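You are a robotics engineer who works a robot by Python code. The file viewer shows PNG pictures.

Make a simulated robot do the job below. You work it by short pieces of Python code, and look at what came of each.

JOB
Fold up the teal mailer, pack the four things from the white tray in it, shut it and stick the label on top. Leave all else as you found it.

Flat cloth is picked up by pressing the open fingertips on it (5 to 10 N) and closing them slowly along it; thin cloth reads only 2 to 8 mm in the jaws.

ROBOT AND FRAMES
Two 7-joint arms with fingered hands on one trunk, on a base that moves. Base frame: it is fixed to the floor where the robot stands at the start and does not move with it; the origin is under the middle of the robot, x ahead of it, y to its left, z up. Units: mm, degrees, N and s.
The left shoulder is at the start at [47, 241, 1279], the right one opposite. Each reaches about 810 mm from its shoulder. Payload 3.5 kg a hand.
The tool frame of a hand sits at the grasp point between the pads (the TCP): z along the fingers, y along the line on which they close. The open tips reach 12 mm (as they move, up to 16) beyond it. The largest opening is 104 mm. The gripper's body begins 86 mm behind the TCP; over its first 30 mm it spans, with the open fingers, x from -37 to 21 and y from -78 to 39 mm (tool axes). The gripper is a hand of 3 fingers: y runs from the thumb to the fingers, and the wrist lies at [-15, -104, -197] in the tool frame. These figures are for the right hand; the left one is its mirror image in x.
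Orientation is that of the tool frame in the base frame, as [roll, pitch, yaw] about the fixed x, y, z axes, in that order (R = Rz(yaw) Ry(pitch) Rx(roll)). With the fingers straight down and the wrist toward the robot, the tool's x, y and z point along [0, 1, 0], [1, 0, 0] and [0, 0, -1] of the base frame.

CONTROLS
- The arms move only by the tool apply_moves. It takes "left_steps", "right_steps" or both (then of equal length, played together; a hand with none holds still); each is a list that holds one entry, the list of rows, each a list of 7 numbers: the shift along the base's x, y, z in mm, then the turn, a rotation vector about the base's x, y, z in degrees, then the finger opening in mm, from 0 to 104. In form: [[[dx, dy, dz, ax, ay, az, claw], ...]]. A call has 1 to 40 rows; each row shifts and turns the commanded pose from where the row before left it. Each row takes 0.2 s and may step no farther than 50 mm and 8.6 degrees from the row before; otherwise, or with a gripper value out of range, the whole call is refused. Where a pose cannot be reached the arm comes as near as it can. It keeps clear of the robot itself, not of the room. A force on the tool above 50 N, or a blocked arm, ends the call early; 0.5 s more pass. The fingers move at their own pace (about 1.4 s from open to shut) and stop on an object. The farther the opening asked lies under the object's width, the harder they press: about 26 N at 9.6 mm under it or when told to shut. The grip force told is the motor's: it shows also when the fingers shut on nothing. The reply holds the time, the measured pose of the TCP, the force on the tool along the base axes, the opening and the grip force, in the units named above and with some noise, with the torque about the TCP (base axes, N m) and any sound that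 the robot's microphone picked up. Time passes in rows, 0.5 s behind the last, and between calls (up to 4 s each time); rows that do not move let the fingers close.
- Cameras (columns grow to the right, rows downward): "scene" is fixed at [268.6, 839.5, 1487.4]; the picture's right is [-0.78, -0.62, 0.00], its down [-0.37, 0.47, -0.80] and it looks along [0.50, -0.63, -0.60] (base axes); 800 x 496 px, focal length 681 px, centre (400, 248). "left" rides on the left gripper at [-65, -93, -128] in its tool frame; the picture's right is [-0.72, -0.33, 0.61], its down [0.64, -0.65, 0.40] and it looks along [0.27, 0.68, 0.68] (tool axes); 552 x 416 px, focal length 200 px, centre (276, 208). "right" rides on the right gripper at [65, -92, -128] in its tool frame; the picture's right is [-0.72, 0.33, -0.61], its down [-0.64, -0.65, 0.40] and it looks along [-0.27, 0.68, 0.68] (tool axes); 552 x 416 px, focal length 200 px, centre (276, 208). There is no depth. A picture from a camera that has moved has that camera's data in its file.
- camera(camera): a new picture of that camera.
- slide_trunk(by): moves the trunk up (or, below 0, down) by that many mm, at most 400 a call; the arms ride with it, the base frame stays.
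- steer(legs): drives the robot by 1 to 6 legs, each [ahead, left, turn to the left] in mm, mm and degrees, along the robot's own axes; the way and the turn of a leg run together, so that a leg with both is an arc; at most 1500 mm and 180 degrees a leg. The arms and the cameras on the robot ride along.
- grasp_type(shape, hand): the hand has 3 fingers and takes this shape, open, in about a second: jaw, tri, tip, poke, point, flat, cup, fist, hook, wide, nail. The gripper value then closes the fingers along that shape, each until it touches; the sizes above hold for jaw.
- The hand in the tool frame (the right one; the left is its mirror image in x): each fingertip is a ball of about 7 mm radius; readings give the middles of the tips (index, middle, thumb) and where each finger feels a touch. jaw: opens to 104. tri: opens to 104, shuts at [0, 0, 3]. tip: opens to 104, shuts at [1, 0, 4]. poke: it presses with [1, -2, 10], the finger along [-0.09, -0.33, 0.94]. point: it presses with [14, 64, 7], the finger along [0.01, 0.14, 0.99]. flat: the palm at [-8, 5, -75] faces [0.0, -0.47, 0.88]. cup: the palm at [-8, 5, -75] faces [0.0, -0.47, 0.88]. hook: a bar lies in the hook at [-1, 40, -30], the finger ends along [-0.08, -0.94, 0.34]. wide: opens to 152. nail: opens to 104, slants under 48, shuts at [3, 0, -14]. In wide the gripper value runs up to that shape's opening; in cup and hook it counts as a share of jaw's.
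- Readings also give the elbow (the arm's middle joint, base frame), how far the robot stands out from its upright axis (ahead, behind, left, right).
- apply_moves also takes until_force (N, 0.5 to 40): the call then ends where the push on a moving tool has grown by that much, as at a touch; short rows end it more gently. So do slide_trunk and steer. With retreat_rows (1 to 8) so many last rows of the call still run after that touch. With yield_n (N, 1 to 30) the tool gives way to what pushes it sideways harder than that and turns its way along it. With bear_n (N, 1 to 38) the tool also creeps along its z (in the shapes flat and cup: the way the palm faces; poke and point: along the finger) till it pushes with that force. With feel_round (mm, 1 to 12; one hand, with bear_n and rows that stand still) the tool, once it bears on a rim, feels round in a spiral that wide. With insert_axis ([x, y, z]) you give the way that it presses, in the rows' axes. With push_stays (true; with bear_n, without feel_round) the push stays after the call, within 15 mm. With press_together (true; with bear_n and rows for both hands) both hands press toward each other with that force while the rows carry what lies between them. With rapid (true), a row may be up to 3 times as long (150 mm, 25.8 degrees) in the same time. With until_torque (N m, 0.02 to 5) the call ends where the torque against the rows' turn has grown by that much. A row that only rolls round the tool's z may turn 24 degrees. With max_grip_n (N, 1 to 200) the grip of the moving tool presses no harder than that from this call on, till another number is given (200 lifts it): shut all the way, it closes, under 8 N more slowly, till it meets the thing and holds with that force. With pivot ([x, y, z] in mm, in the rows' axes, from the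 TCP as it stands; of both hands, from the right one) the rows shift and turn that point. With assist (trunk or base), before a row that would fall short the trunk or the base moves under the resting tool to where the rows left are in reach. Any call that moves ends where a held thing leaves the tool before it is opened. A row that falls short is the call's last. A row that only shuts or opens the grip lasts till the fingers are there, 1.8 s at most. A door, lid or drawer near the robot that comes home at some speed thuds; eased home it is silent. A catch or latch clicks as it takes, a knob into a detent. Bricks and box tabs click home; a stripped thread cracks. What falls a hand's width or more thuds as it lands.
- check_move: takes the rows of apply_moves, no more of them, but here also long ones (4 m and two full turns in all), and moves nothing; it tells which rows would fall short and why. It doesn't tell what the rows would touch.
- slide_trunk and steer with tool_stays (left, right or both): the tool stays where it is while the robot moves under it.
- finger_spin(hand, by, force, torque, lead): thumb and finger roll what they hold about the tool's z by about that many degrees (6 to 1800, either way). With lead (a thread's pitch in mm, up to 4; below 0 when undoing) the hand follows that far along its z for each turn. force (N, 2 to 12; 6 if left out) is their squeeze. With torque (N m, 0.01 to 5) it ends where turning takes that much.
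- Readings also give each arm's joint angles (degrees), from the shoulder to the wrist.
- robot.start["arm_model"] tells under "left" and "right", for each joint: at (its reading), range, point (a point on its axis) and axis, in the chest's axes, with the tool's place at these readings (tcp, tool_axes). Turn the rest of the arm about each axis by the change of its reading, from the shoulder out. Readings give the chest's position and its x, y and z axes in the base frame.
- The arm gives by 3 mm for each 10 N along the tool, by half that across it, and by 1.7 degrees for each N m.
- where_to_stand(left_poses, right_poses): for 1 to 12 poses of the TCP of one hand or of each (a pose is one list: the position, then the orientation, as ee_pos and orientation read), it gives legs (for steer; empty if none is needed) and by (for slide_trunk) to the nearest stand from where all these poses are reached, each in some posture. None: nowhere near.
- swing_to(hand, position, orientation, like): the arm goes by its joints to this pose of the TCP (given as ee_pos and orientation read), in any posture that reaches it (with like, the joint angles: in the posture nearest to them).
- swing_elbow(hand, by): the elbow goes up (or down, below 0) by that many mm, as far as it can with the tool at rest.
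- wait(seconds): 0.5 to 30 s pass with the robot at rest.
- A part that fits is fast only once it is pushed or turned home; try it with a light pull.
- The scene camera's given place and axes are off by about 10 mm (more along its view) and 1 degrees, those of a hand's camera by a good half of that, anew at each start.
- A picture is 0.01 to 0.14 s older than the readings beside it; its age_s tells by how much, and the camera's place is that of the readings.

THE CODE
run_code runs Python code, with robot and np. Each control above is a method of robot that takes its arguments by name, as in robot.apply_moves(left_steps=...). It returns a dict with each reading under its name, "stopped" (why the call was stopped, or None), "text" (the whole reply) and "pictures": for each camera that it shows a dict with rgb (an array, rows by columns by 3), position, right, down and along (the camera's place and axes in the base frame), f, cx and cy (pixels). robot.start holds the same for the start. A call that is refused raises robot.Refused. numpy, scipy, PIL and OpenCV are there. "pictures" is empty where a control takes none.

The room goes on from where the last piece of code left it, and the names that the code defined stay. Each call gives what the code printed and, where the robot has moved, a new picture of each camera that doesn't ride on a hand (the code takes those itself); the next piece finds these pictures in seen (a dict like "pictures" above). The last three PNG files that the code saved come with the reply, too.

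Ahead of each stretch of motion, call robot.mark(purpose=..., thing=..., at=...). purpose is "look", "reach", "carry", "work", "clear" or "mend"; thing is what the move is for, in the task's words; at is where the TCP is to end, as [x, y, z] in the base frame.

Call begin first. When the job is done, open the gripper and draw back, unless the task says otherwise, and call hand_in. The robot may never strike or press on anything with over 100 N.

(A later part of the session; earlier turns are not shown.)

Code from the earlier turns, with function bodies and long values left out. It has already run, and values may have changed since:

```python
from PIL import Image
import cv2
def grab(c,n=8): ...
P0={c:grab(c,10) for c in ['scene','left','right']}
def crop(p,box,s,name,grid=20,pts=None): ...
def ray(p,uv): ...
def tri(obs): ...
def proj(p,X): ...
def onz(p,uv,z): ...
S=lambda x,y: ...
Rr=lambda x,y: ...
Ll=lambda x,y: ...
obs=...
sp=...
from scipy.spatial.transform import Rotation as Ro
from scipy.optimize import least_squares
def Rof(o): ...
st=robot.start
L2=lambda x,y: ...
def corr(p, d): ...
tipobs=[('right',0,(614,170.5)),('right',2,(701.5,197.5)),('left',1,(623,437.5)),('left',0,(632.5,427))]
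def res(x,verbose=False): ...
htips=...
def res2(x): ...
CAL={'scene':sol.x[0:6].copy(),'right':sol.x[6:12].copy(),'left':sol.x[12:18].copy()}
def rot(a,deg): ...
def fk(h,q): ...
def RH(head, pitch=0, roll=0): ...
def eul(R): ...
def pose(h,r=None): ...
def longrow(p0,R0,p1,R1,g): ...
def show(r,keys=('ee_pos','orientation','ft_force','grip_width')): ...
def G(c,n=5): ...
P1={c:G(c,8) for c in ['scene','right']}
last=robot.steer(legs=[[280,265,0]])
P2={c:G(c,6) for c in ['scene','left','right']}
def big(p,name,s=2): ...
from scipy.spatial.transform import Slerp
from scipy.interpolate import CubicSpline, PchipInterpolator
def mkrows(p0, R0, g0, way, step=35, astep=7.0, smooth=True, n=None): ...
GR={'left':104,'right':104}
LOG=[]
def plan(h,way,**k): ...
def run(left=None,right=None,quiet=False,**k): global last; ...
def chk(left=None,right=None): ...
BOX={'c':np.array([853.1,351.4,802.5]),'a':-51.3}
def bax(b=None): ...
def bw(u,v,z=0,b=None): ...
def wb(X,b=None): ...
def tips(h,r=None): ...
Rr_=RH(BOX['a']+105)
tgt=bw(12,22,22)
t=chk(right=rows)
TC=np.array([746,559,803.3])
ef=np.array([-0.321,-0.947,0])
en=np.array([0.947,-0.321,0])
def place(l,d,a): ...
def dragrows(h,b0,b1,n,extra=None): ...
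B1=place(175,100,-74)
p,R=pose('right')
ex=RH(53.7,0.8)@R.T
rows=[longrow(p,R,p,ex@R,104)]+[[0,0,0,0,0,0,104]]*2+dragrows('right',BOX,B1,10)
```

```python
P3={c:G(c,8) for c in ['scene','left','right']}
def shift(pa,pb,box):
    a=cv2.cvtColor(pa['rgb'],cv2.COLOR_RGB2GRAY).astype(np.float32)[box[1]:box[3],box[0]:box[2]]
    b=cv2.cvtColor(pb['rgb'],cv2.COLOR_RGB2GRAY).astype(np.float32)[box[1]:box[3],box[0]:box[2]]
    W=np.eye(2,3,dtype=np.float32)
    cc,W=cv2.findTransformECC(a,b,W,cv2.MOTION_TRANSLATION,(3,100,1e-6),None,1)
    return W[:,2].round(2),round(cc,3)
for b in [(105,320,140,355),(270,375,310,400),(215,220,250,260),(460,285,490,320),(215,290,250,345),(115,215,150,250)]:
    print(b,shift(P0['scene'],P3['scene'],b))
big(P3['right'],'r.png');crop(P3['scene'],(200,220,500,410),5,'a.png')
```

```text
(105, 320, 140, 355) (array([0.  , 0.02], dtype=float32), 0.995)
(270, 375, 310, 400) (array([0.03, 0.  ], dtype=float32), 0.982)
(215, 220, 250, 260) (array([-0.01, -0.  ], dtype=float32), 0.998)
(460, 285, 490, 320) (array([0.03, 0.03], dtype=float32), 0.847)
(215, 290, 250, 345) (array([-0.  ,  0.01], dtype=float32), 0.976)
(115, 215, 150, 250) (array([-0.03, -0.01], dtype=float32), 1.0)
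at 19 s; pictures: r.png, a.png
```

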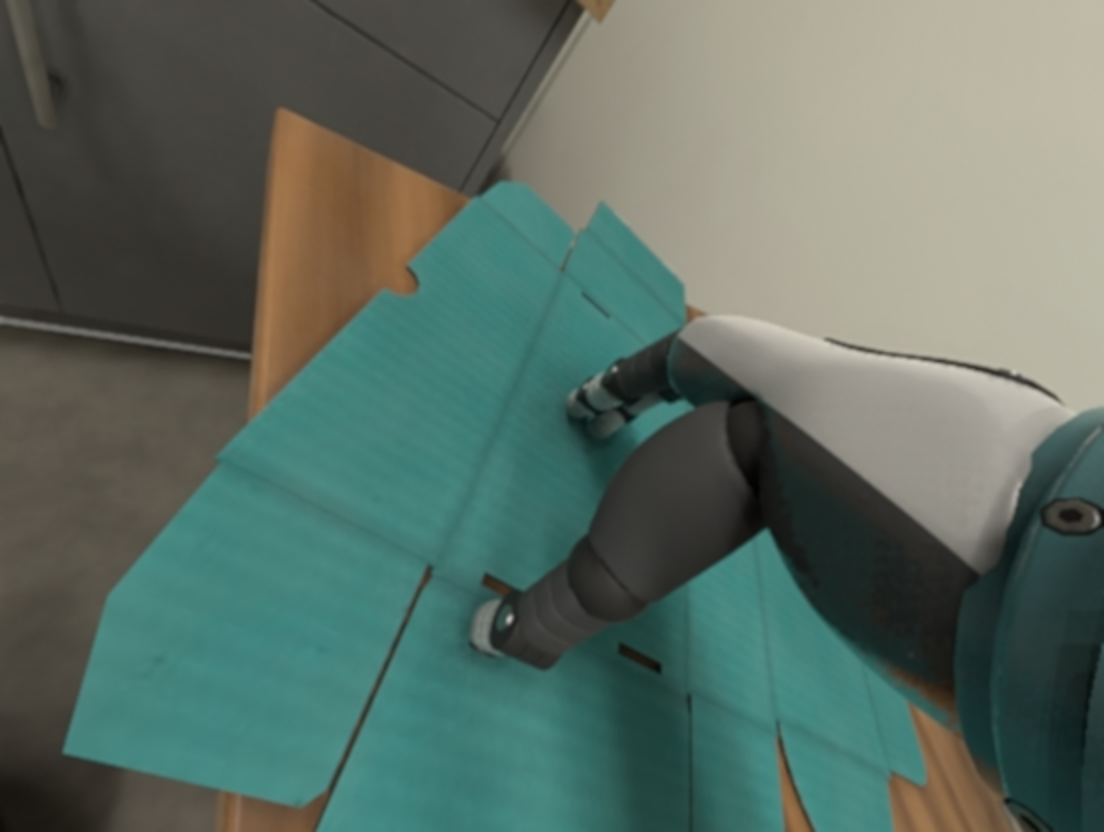

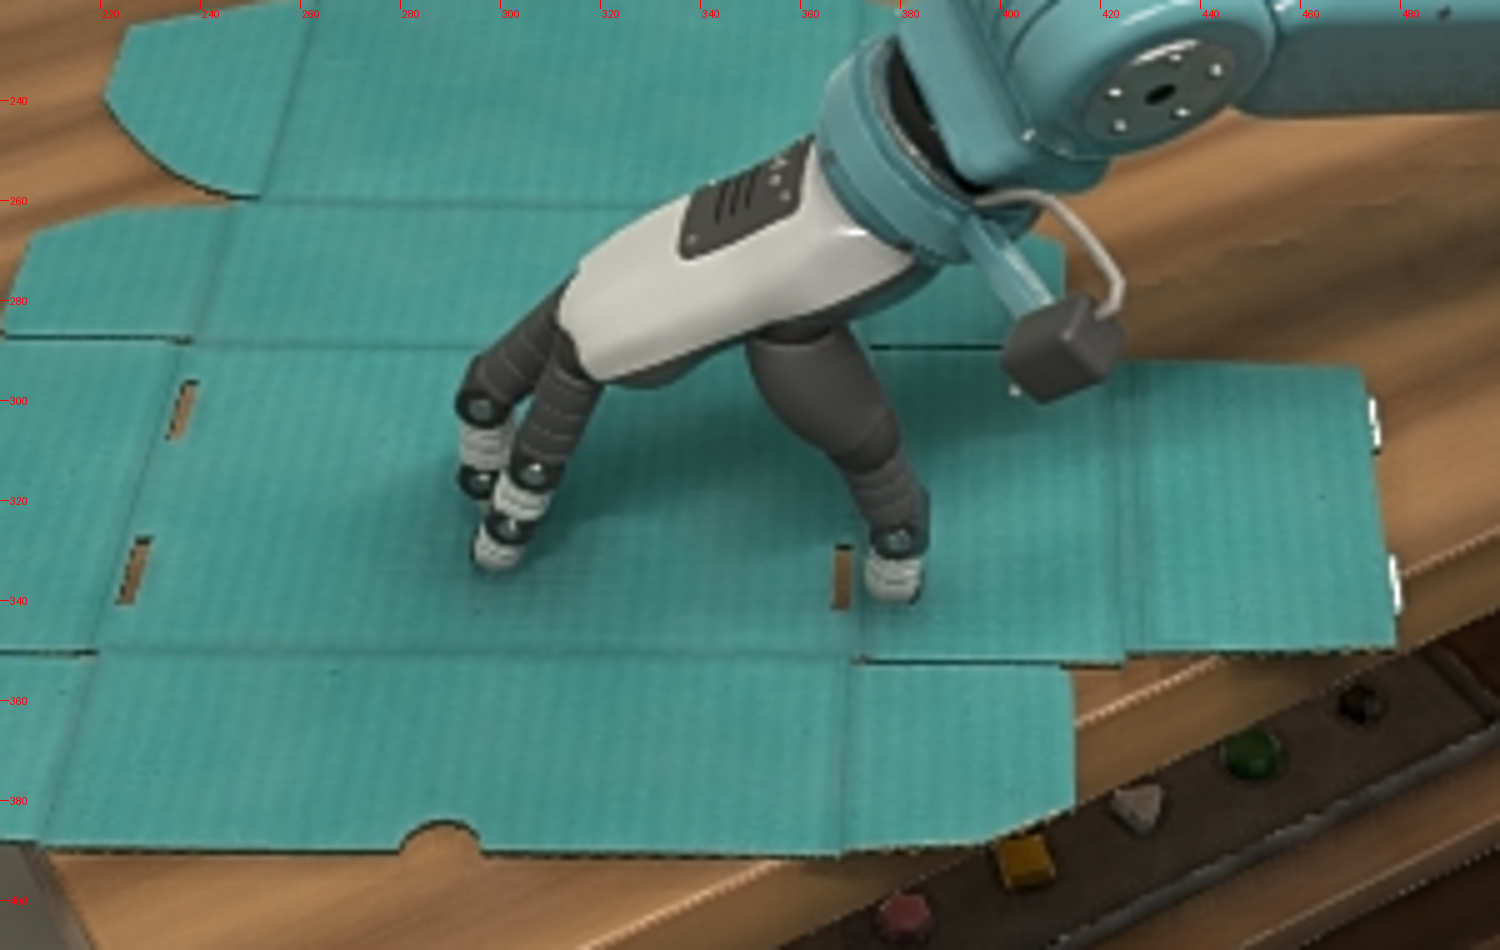

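```python
robot.mark(purpose='mend',thing='teal mailer',at=list(map(float,bw(0,20,0))))
p,R=pose('right')
rows=plan('right',[(p+[8,0,10],RH(35),104),(bw(0,20,17),RH(BOX['a']+97),104)])
run(right=rows)
last=robot.grasp_type(shape='wide',hand='right');GR['right']=152
print(last['text'])
P4={c:G(c,4) for c in ['scene','right']}
crop(P4['scene'],(180,190,480,380),5,'a.png');big(P4['right'],'r.png')
```

```text
t 20.4 stopped None
  left [[590.4, 600.8, 782.9], [-179.6, 0.1, 90.0], [0.1, -0.3, -0.1], 103.8]
  right [[862.8, 336.1, 816.3], [-178.8, -0.3, 135.6], [0.4, 1.2, 0.8], 102.1]
   ["right joints allow a turn about the tool's z of: [80.0, -40.0]"]
time_s: 21.3
left_ee_pos: [590.6, 600.9, 782.7]
left_orientation: [-179.6, 0.2, 90.0]
left_ft_force: [0.6, -0.9, 0.9]
left_ft_torque: [-0.04, -0.01, 0.01]
left_grip_width: 103.8
left_grip_force: 0.1
left_shape: jaw
left_fingertips: [[-6.0, 57.7, 3.0], [11.3, 58.6, 4.9], [0.4, -58.9, 1.9]]
left_joint angles: [-32.1, 35.4, 18.2, 143.8, 27.0, -66.2, 20.3]
left_elbow: [218.9, 689.5, 950.6]
right_ee_pos: [862.9, 336.1, 816.3]
right_orientation: [-178.9, -0.2, 135.3]
right_ft_force: [0.6, 0.3, -0.2]
right_ft_torque: [0.01, 0.01, -0.01]
right_grip_width: 151.1
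right_grip_force: 0.1
right_shape: wide
right_fingertips: [[5.5, 82.7, -13.7], [-11.1, 81.7, -11.8], [-0.3, -82.8, -14.2]]
right_joint angles: [65.8, 1.2, -58.9, 67.4, 41.8, -64.0, 7.9]
right_elbow: [618.3, 46.4, 991.7]
trunk travel left (down, up): [-245.0, 510.0]
robot x, y, heading: [273.7, 269.4, -0.1]
stands out: [667.0, 240.0, 496.0, 305.0]
chest position: [341.7, 267.1, 1150.5]
chest axes: [[0.9844, 0.0, -0.1762], [0.0, 1.0, 0.0], [0.1762, 0.0, 0.9844]]
at 21 s; pictures: scene, a.png, r.png
```

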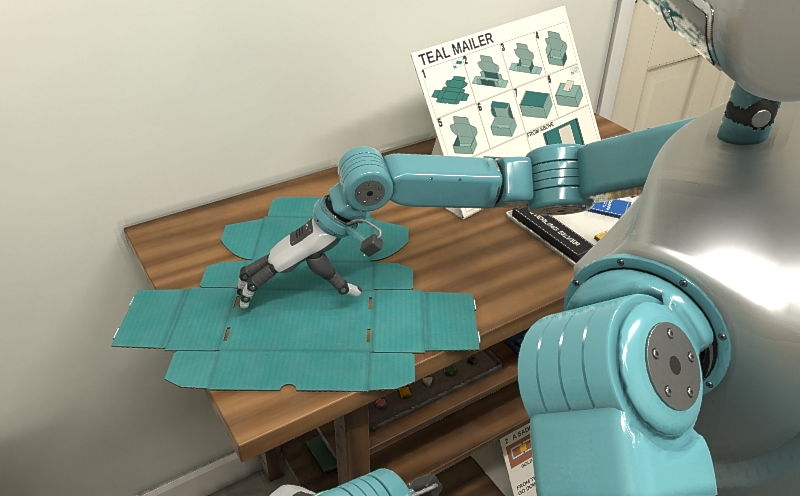

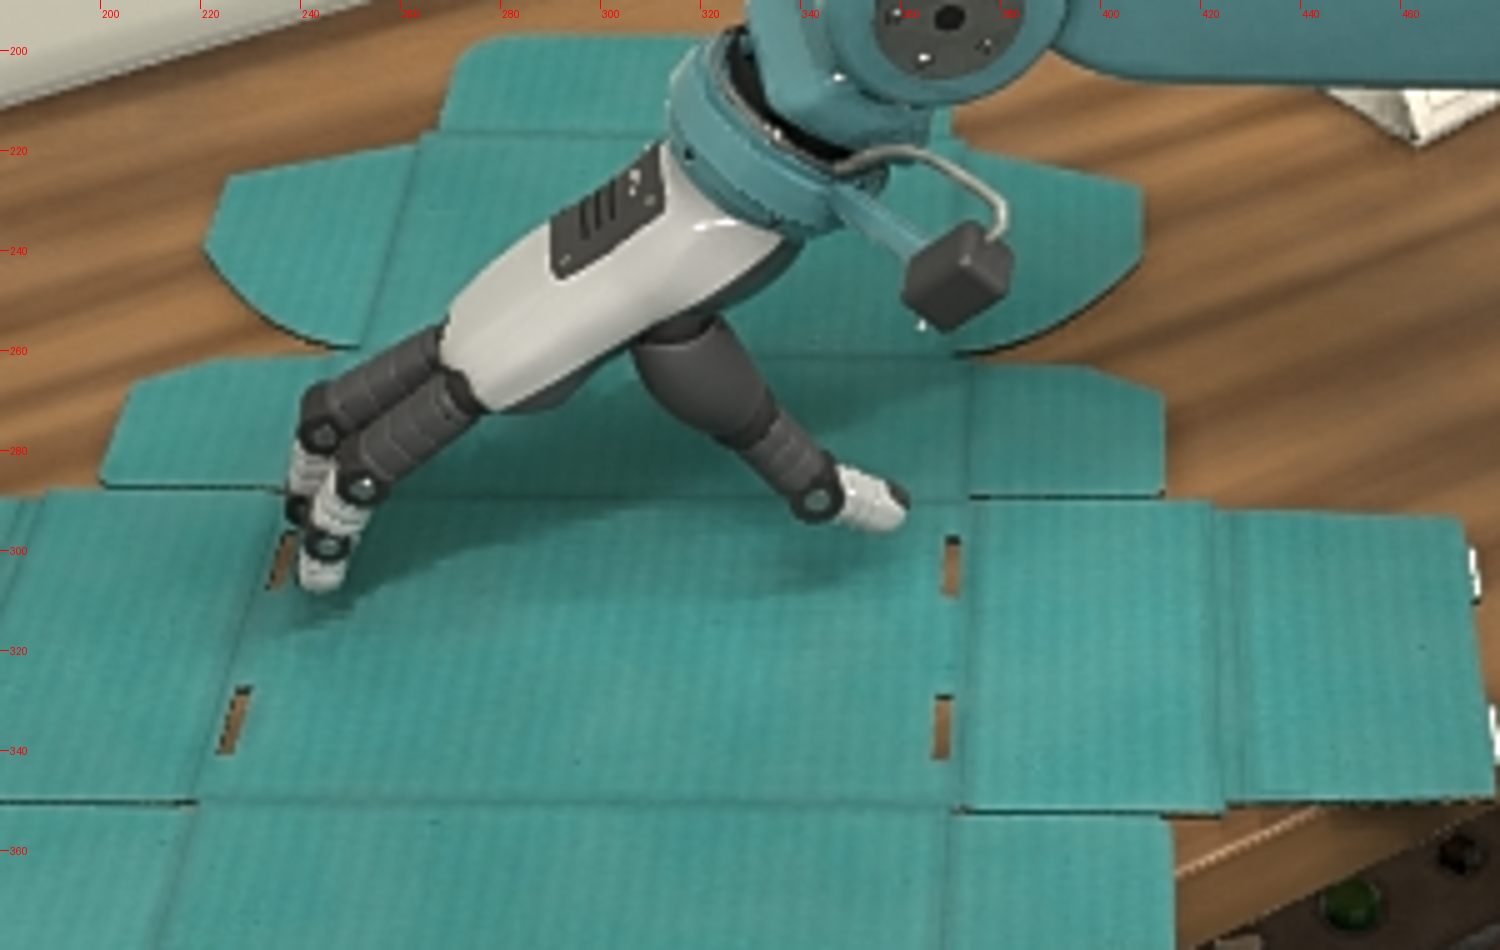

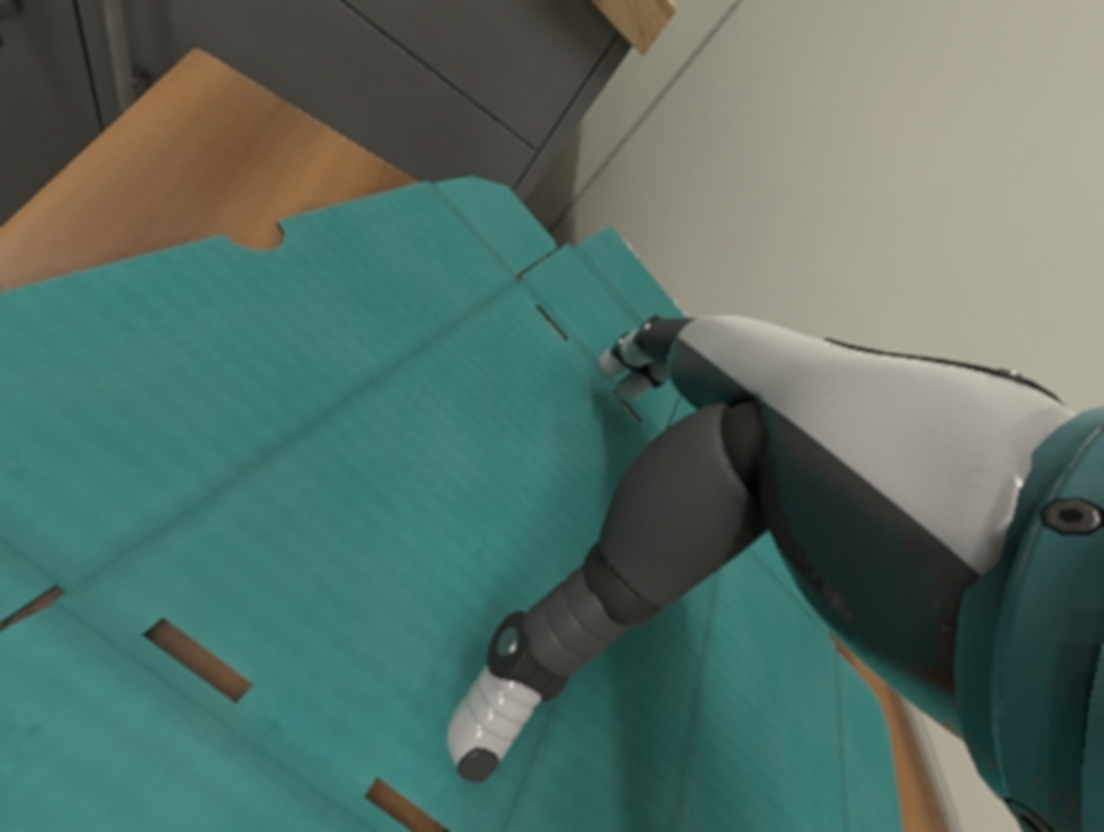

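```python
def touch(h,r=None):
    r=r or last
    return r.get(h+'_touch')
p,R=pose('right')
rows=[longrow(p,R,p+[0,0,-10],RH(45.7,0.8),152)]
run(right=rows+[[0,0,-3,0,0,0,152]]*6,until_force=3)
print(touch('right'),last['right_fingertips'])
B1=place(175,100,-74)
Bm={'c':BOX['c']+(B1['c']-BOX['c'])*0.3,'a':BOX['a']+(B1['a']-BOX['a'])*0.3}
robot.mark(purpose='work',thing='teal mailer',at=list(map(float,bw(*wb(pose('right')[0]),b=B1))))
rows=[[0,0,0,0,0,0,152]]*2+dragrows('right',BOX,Bm,4)
run(right=rows,bear_n=7,push_stays=True)
print(touch('right'),last['right_fingertips'],last['right_ft_torque'])
```

```text
t 23.3 stopped stopped in row 7 (right hand): the force on the tool changed by as much as was asked; the commanded pose now lies on the row's line, as far along as the tool got
  left [[590.5, 600.9, 782.6], [-179.6, 0.2, 90.0], [1.0, -0.4, -0.3], 103.8]
  right [[862.7, 335.7, 796.1], [179.4, 0.0, 135.8], [0.3, -0.5, 1.9], 151.4]
   ["right joints allow a turn about the tool's z of: [80.0, -40.0]", "stopped in row 7 (right hand): the force on the tool changed by as much as was asked; the commanded pose now lies on the row's line, as far along as the tool got"]
[None, [-8.6, 87.5, -6.0], None] [[5.8, 83.2, -13.7], [-10.5, 83.5, -13.0], [-0.2, -84.0, -16.2]]
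t 25.0 stopped None
  left [[590.5, 600.8, 782.6], [-179.6, 0.2, 90.0], [0.2, -0.7, 0.6], 103.8]
  right [[842.8, 338.0, 793.4], [179.2, 0.2, 129.5], [2.4, -1.1, 7.5], 151.4]
   ["right joints allow a turn about the tool's z of: [80.0, -60.0]"]
[None, [-9.2, 88.3, -7.0], [-0.7, -84.2, -9.4]] [[5.8, 83.2, -13.7], [-11.4, 82.9, -13.9], [-1.6, -83.3, -15.0]] [-0.1, 0.13, 0.15]
at 25 s; pictures: scene
```

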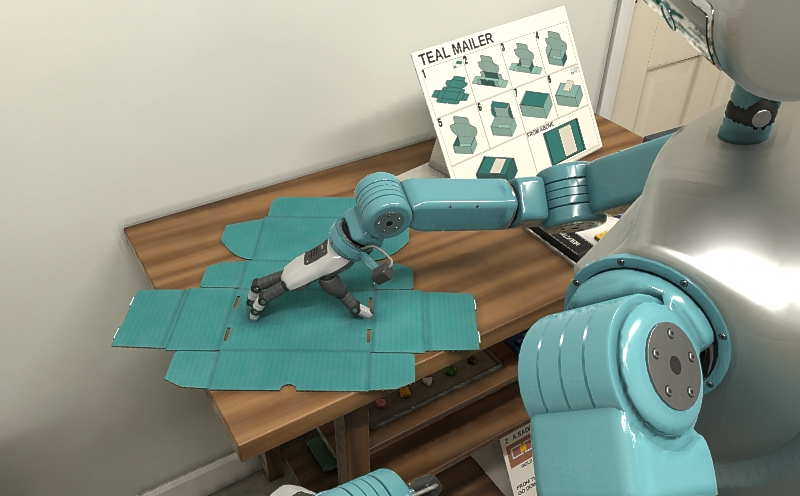

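```python
P5={c:G(c,5) for c in ['scene','right']}
for b in [(105,320,140,355),(270,375,310,400),(460,285,490,320)]: print(shift(P0['scene'],P5['scene'],b))
def uncorr(p,d):
    A=np.stack([p['right'],p['down'],p['along']],1)@Ro.from_rotvec(np.radians(d[3:6])).as_matrix().T
    q=dict(p);q['right'],q['down'],q['along']=A[:,0],A[:,1],A[:,2];q['position']=p['position']-A@d[:3];return q
RAW={n:{c:uncorr(p,CAL[c]) for c,p in P.items()} for n,P in dict(P1=P1,P2=P2,P3=P3,P4=P4,P5=P5).items()};RAW['P0']=P0
H=lambda x,y:(x/2,y/2)
O=[]
for k,(s,r,l) in obs.items():
    O.append(('P0','scene',k,s));O.append(('P0','left',k,l))
    if r: O.append(('P0','right',k,r))
for k in ['frontRtop','earFR2','earFR3','earFL2','earFL3','outRF','tableLF']: O.append(('P0','scene',k,sp[k]))
for k,v in dict(slotRF=(397,538),slotRB=(509,527),slotLF=(385,246),slotLB=(473,277),notch=(188,334),frontRtop=(107,574),earFR2=(141,763),earFR3=(100,690),earFL2=(243,123),earFL3=(212,136),innerLF=(347,94),innerLB=(479,165),tableLB=(586,190),outRF=(323,748)).items(): O.append(('P2','right',k,H(*v)))
for k,v in dict(frontRtop=(218,459),earFR3=(108,596),earFR2=(63,752),slotRB=(640,658),slotLF=(596,305),notch=(418,283),innerLF=(602,202),tableLF=(279,107)).items(): O.append(('P3','right',k,H(*v)))
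for k,v in dict(slotRF=(198,660),slotLF=(552,323),notch=(265,252),innerLF=(611,227),tableLF=(194,47)).items(): O.append(('P4','right',k,H(*v)))
for k,v in dict(tableLF=(492,238),notch=(609,79),innerLF=(429,150)).items(): O.append(('P2','left',k,H(*v)))
for k,v in dict(slotRF=(333,70),slotRB=(417,118),innerRF=(286,188),innerRB=(458,253),wingR=(589,243)).items(): O.append(('P1','right',k,H(*v)))
KN=sorted({o[2] for o in O})
def res3(x):
    cal={'scene':x[0:6],'right':x[6:12],'left':x[12:18]};r=[];cc={}
    for n,c,k,uv in O:
        if (n,c) not in cc: cc[n,c]=corr(RAW[n][c],cal[c])
        i=KN.index(k);z=800.5 if k.startswith('table') else (801.8 if k.startswith('slot') else 803.0)
        r+=list((proj(cc[n,c],[x[18+2*i],x[19+2*i],z])-uv)/(0.6 if n=='P0' else 1.0))
    for h,i,uv in tipobs:
        r+=list((proj(cc['P0','scene'],tips(h,st)[i])-uv)/2.0)
    for h,i,uv in htips: r+=list((proj(cc['P0',h],tips(h,st)[i])-uv)/2.0)
    r+=list(x[0:6]/np.array([6,6,12,.6,.6,.6]))+list(x[6:12]/np.array([4,4,7,.5,.5,.5]))+list(x[12:18]/np.array([4,4,7,.5,.5,.5]))
    return np.array(r)
x0=np.r_[CAL['scene'],CAL['right'],CAL['left'],np.concatenate([onz(corr(P0['scene'],CAL['scene']),[o[3] for o in O if o[2]==k and o[1]=='scene'][0],803)[:2] for k in KN])]
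s3=least_squares(res3,x0,loss='soft_l1');print(s3.cost,len(s3.fun),s3.x[:18].round(2),np.abs(s3.fun).max())
CAL={'scene':s3.x[0:6].copy(),'right':s3.x[6:12].copy(),'left':s3.x[12:18].copy()}
PT={k:np.r_[s3.x[18+2*i:20+2*i],803.3] for i,k in enumerate(KN)}
cc_=(PT['slotRF']+PT['slotLF']+PT['slotRB']+PT['slotLB'])/4;e=PT['slotRF']+PT['slotRB']-PT['slotLF']-PT['slotLB']+PT['innerRF']+PT['innerRB']-PT['innerLF']-PT['innerLB']
BOX={'c':cc_,'a':np.degrees(np.arctan2(e[1],e[0]))+90};print(BOX)
for k in KN: print(k,PT[k].round(1),wb(PT[k]).round(1))
for n,uv in [('P2',(0,380)),('P2',(115,525)),('P2',(260,728)),('P2',(333,828)),('P3',(247,420)),('P3',(218,800))]:
    X=onz(corr(RAW[n]['right'],CAL['right']),H(*uv),798);print('edge',X.round(1),wb(X).round(1))
```

```text
(array([0.06, 0.1 ], dtype=float32), 0.971)
(array([-0.06,  0.26], dtype=float32), 0.894)
(array([ 0.26, -0.12], dtype=float32), 0.867)
44.68546233219587 198 [-10.03   1.5    0.63   0.23   0.32  -0.54  -0.78  -1.42  -1.34   0.37  -1.02  -0.17   5.39   1.19   9.59   0.13   0.3    0.33] 5.597159935716917
{'c': array([852.97681907, 350.10132954, 803.3       ]), 'a': np.float64(-51.368068614315604)}
earFL2 [906.6 549.  803.3] [-166.1 -121.9    0. ]
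earFL3 [878.5 543.4 803.3] [-140.6 -135.1    0. ]
earFR2 [646.8 341.  803.3] [ 166.7 -121.6    0. ]
earFR3 [657.8 366.6 803.3] [ 142.2 -134.8    0. ]
frontRtop [684.  392.7 803.3] [ 105.4 -138.8    0. ]
innerLB [1091.1  463.7  803.3] [-256.9   59.9    0. ]
innerLF [1015.7  558.3  803.3] [-257.1  -61.1    0. ]
innerRB [688.1 141.  803.3] [259.3  60.4   0. ]
innerRF [612.4 235.9 803.3] [259.2 -61.    0. ]
lidRB [862.  176.8 803.3] [101.2 141.    0. ]
lidRF [942.5  82.1 803.3] [ 97.4 265.2   0. ]
notch [772.  450.7 803.3] [   0.4 -129.1    0. ]
outRF [668.7 290.1 803.3] [181.4 -68.2   0. ]
slotLB [954.8 385.9 803.3] [-101.8   35.6    0. ]
slotLF [910.7 441.4 803.3] [-102.1  -35.3    0. ]
slotRB [796.  259.4 803.3] [101.1  35.3   0. ]
slotRF [750.4 313.7 803.3] [102.8 -35.6   0. ]
tableLB [1259.3  378.7  803.3] [-335.3  231.3    0. ]
tableLF [748.  555.4 803.3] [ -46.2 -225.9    0. ]
wingR [876.1  62.6 803.3] [161.4 239.1   0. ]
edge [717.9 471.  798. ] [  30.  -178.8   -5.3]
edge [697.5 405.5 798. ] [  86.9 -140.3   -5.3]
edge [665.7 314.6 798. ] [168.4 -89.2  -5.3]
edge [650.  268.7 798. ] [209.4 -63.1  -5.3]
edge [694.9 404.9 798. ] [  89.2 -141.5   -5.3]
edge [664.4 315.2 798. ] [169.  -90.5  -5.3]
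at 25 s; pictures: none, as the robot has not moved
```

```python
CMD={'left':pose('left'),'right':pose('right')}
hd=-19.0
RL=RH(hd,88);fw=np.array([np.cos(np.radians(hd)),np.sin(np.radians(hd)),0])
pin=bw(146,-121,-1.3)-3.5*fw
robot.mark(purpose='reach',thing='teal mailer',at=list(map(float,pin)))
rows=plan('left',[(np.array([575,480,792]),RH(-10,50),60),(pin-45*fw,RL,30),(pin-22*fw,RL,30)])
t=chk(left=rows)
if 'short' not in t:
    run(left=rows);print(last['left_joint angles'],last['left_elbow'],last['left_fingertips'])
    P6={c:G(c,4) for c in ['scene','left','right']}
    big(P6['left'],'l.png');big(P6['right'],'r.png')
```

```text
left hand would fall short: row 1, 2, 3, 4, 5 (row 1: joint 4 at its end (1 is at the shoulder); short by 14.0 mm and 6.0 degrees; another posture of the arm reaches the last pose; with assist the robot looks for a place from which the rows are in reach)
left fingertips at the last pose, as now bent (base frame): [[642.0, 355.0, 860.0], [648.0, 370.0, 861.0], [639.0, 362.0, 743.0]]
at 25 s; pictures: scene
```

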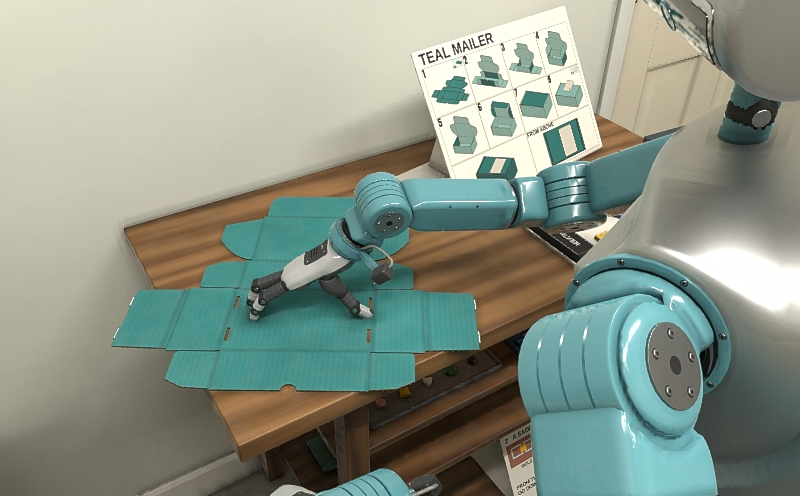

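```python
rows=plan('left',[(np.array([635,555,770]),RH(-3,18),80),(np.array([630,450,785]),RH(-12,58),45),(pin-42*fw,RH(hd,84),30),(pin-22*fw,RL,30)])
t=chk(left=rows)
if 'short' not in t:
    run(left=rows);print(last['left_joint angles'],last['left_elbow'],last['left_fingertips'])
    P6={c:G(c,4) for c in ['scene','left','right']}
    big(P6['left'],'l.png');big(P6['right'],'r.png')
```

```text
every row is in reach
left fingertips at the last pose, as now bent (base frame): [[642.0, 355.0, 860.0], [649.0, 371.0, 861.0], [639.0, 362.0, 743.0]]
t 28.2 stopped None
  left [[638.9, 362.4, 801.7], [91.9, -0.1, 71.1], [-0.2, -0.1, -0.2], 29.6]
  right [[841.1, 338.1, 795.5], [178.8, 0.2, 129.5], [0.2, -2.7, 7.4], 151.1]
   ["left joints allow a turn about the tool's z of: [110.0, -50.0]"]
[-16.5, 8.7, -22.8, 88.0, 2.9, 65.1, -6.6] [249.4, 540.3, 866.0] [[-6.0, 20.1, 3.1], [10.5, 21.0, 3.8], [-0.3, -20.5, 2.1]]
at 28 s; pictures: scene, l.png, r.png
```

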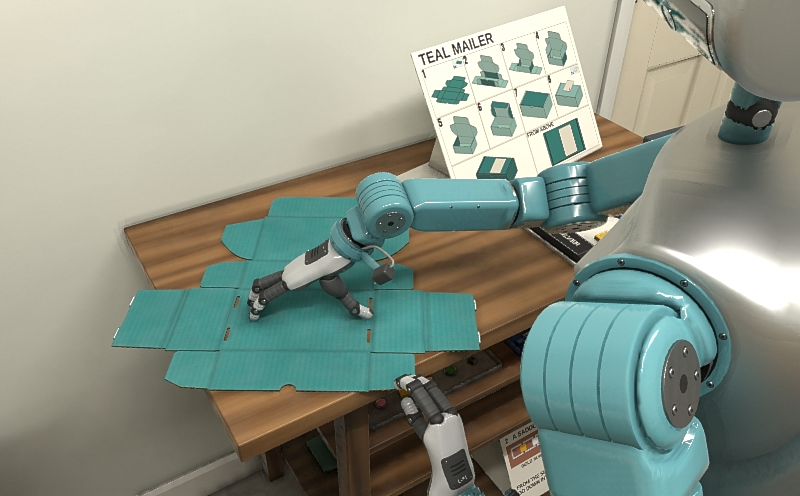

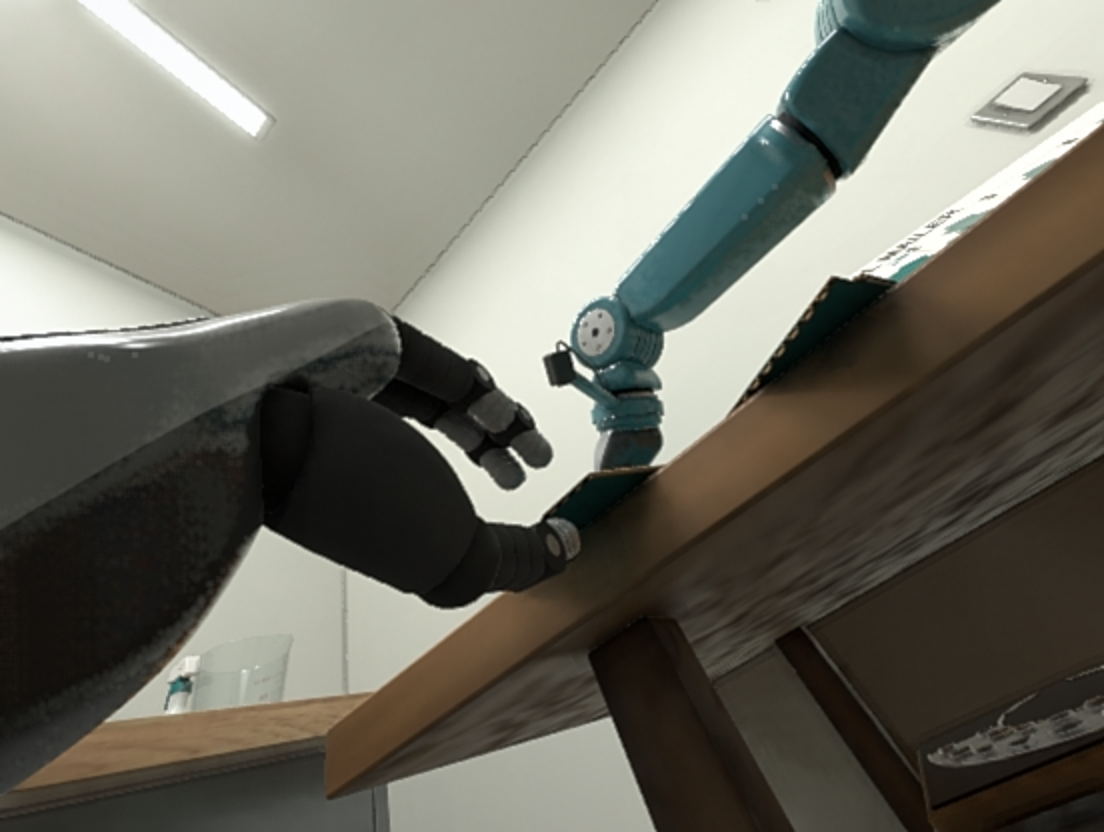

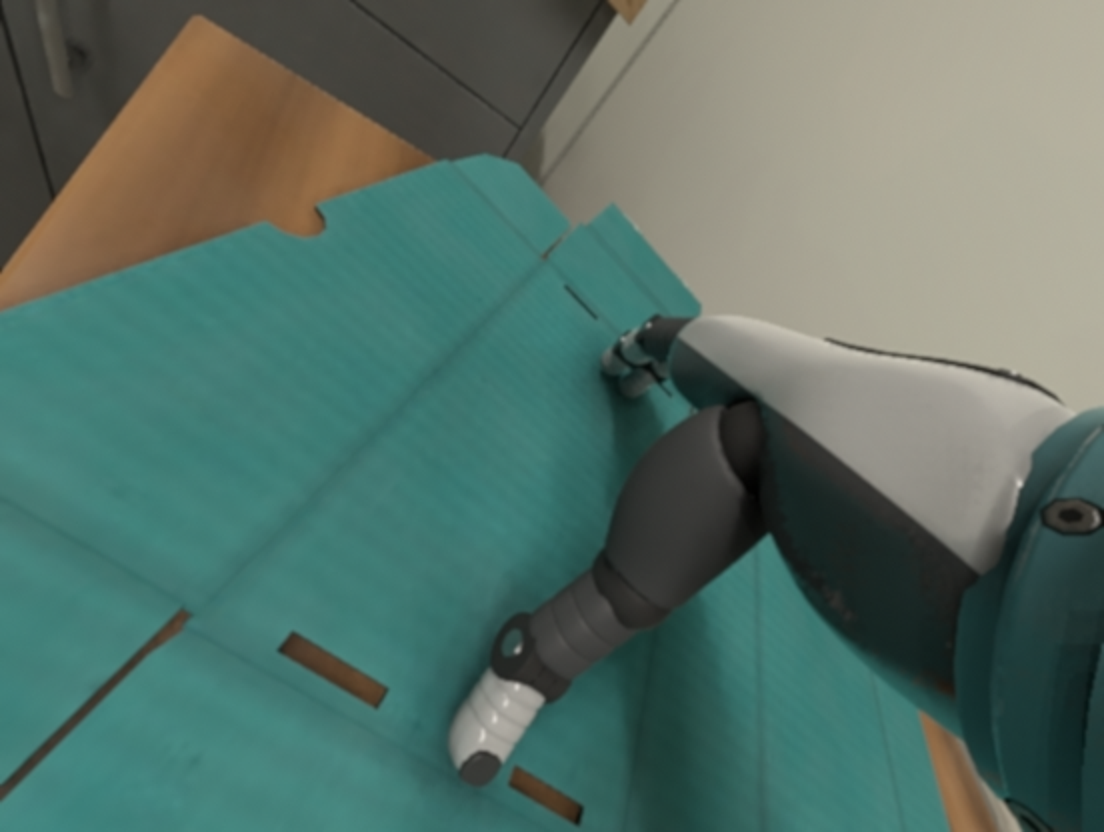

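```python
run(left=plan('left',[(pin+1.0*fw,RL,20)],step=8),until_force=3)
run(left=[[0,0,0,0,0,0,0]],max_grip_n=20)
print(last['left_grip_force'],touch('left'),last['left_fingertips'],last['left_ft_torque'],wb(tips('left')).round(1))
P7={c:G(c,3) for c in ['scene','left']}
crop(P7['left'],(180,170,400,330),6,'l.png');crop(P7['scene'],(330,320,500,450),7,'a.png')
```

```text
t 29.7 stopped None
  left [[660.3, 353.5, 802.7], [92.2, -0.1, 71.0], [0.2, -1.3, -0.6], 20.9]
  right [[841.0, 338.0, 795.2], [179.1, 0.2, 129.3], [1.0, -1.7, 6.9], 151.6]
   ["left joints allow a turn about the tool's z of: [200.0, -50.0]"]
t 31.6 stopped None
  left [[660.6, 353.2, 803.2], [92.1, -0.1, 71.0], [0.0, 0.2, 1.9], 0.0]
  right [[840.8, 338.1, 795.3], [179.0, 0.2, 129.3], [-0.2, -1.7, 7.1], 151.3]
   ["left joints allow a turn about the tool's z of: [200.0, -50.0]"]
20.1 [[-6.6, 0.2, 5.3], [9.7, -0.1, 2.9], [0.2, -2.4, 1.4]] [[-5.7, 3.9, 4.9], [9.6, 5.0, 3.3], [0.4, -8.1, 0.4]] [-0.07, -0.05, -0.03] [[ 150.5 -115.2    3.6]
 [ 138.4 -124.7    4.8]
 [ 147.9 -122.7   -8.2]]
at 32 s; pictures: scene, l.png, a.png
```

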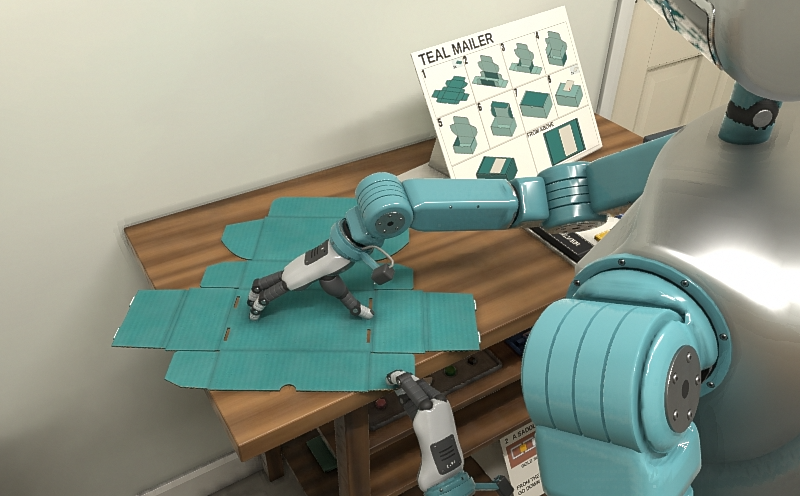

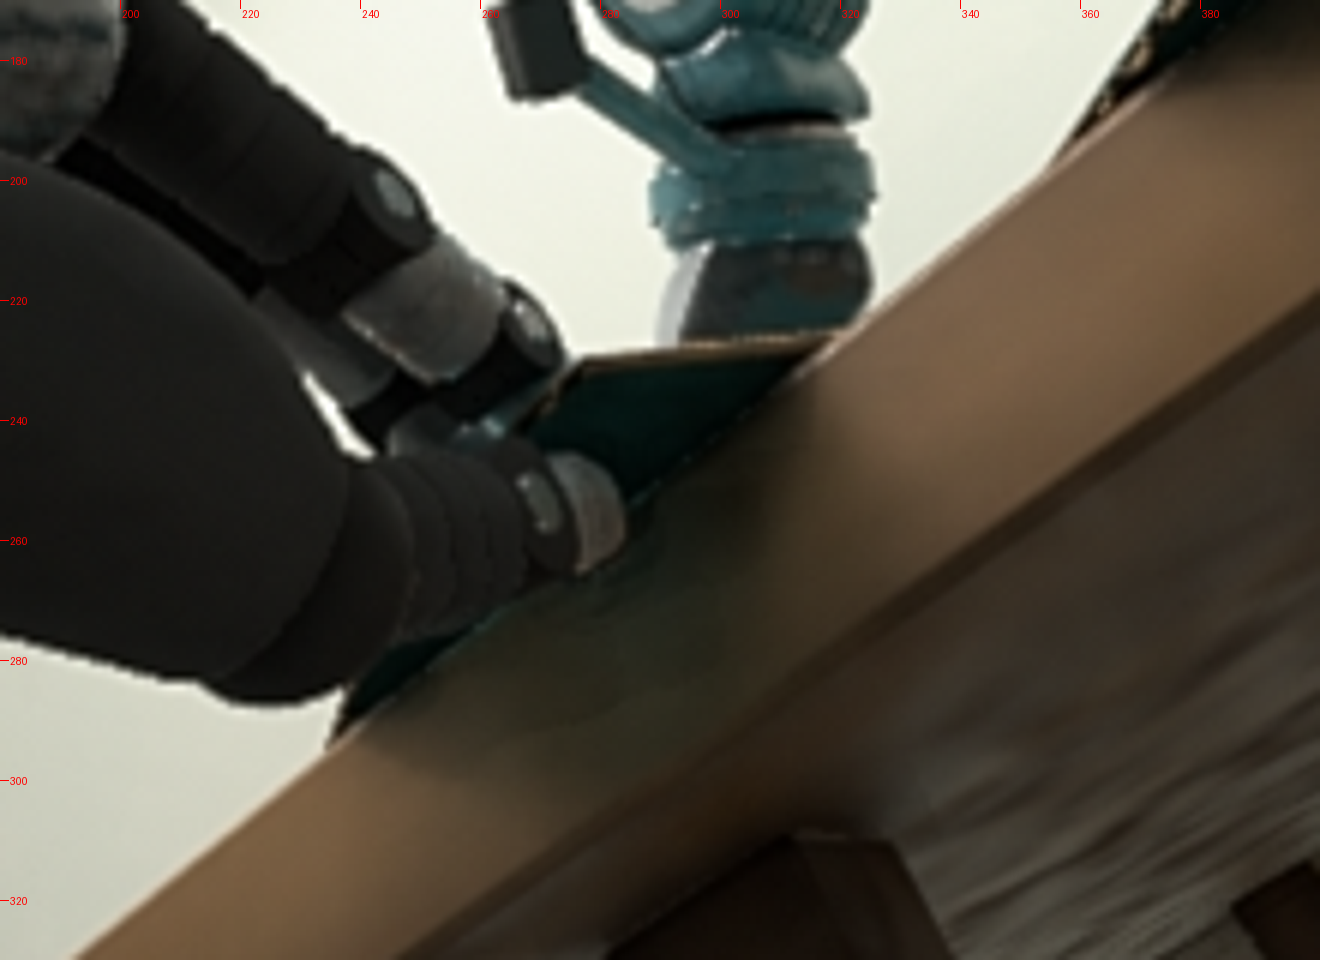

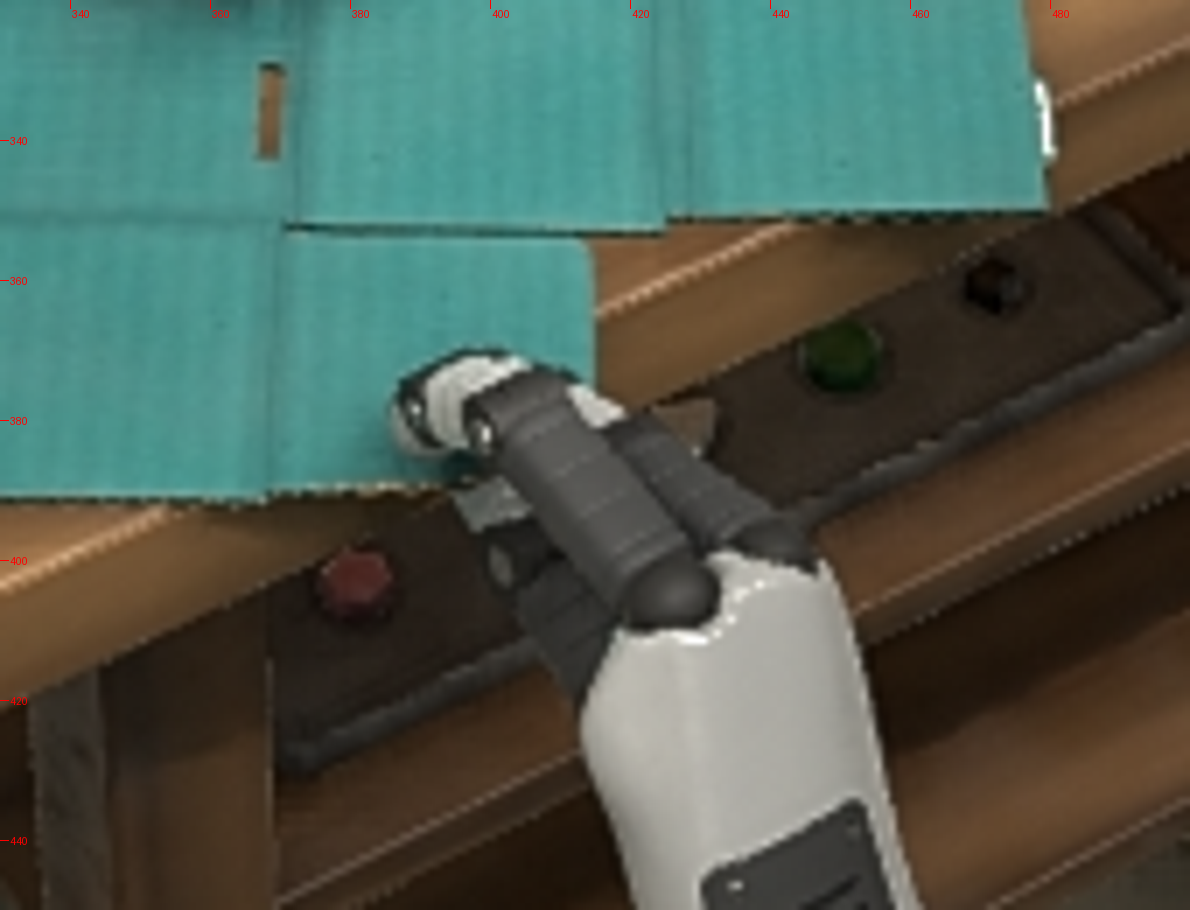

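```python
TC=np.array([748,555.4,803.3]);ef=np.array([-0.323,-0.946,0]);en=np.array([0.946,-0.323,0])
BA_=place(180,80,-106)
robot.mark(purpose='clear',thing='teal mailer',at=[815,335,835])
run(right=plan('right',[(np.array([835,338,815]),RH(40),152),(np.array([810,335,845]),RH(45),152)]))
B0=dict(BOX)
def arcplace(b0,b1,s):
    da=b1['a']-b0['a'];Rz=rot([0,0,1],da)[:2,:2]
    Q=np.linalg.solve(np.eye(2)-Rz,b1['c'][:2]-Rz@b0['c'][:2])
    c=Q+rot([0,0,1],da*s)[:2,:2]@(b0['c'][:2]-Q)
    return {'c':np.r_[c,b0['c'][2]],'a':b0['a']+da*s}
pL,RL0=pose('left');locL=wb(pL,B0)
def dragpose(s):
    b=arcplace(B0,BA_,s);return bw(*locL,b=b),rot([0,0,1],b['a']-B0['a'])@RL0
robot.mark(purpose='carry',thing='teal mailer',at=list(map(float,dragpose(1)[0])))
rows=[longrow(*dragpose(s0),*dragpose(s1),0) for s0,s1 in [(0,.04),(.04,.08),(.08,.12)]]
run(left=rows,until_force=6)
print(last['left_grip_force'],touch('left'),last['left_ft_torque'])
```

```text
t 32.5 stopped None
  left [[660.7, 353.4, 803.2], [92.0, -0.1, 70.9], [-0.5, -0.6, 3.0], 0.0]
  right [[811.1, 333.0, 840.2], [-179.6, 0.0, 134.4], [0.6, -0.7, -0.1], 150.3]
   ["right joints allow a turn about the tool's z of: [100.0, -80.0]"]
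t 33.7 stopped None
  left [[651.8, 372.6, 802.9], [92.0, 0.0, 64.3], [0.0, -1.1, 3.3], 0.0]
  right [[810.7, 333.3, 840.0], [-179.6, 0.0, 134.5], [-0.4, 0.2, -0.3], 150.3]
   ["left joints allow a turn about the tool's z of: [110.0, -90.0]"]
20.1 [[-6.4, 0.2, 5.5], [10.0, 0.0, 3.5], [-1.4, -2.9, 1.9]] [-0.04, -0.03, 0.0]
at 34 s; pictures: scene
```

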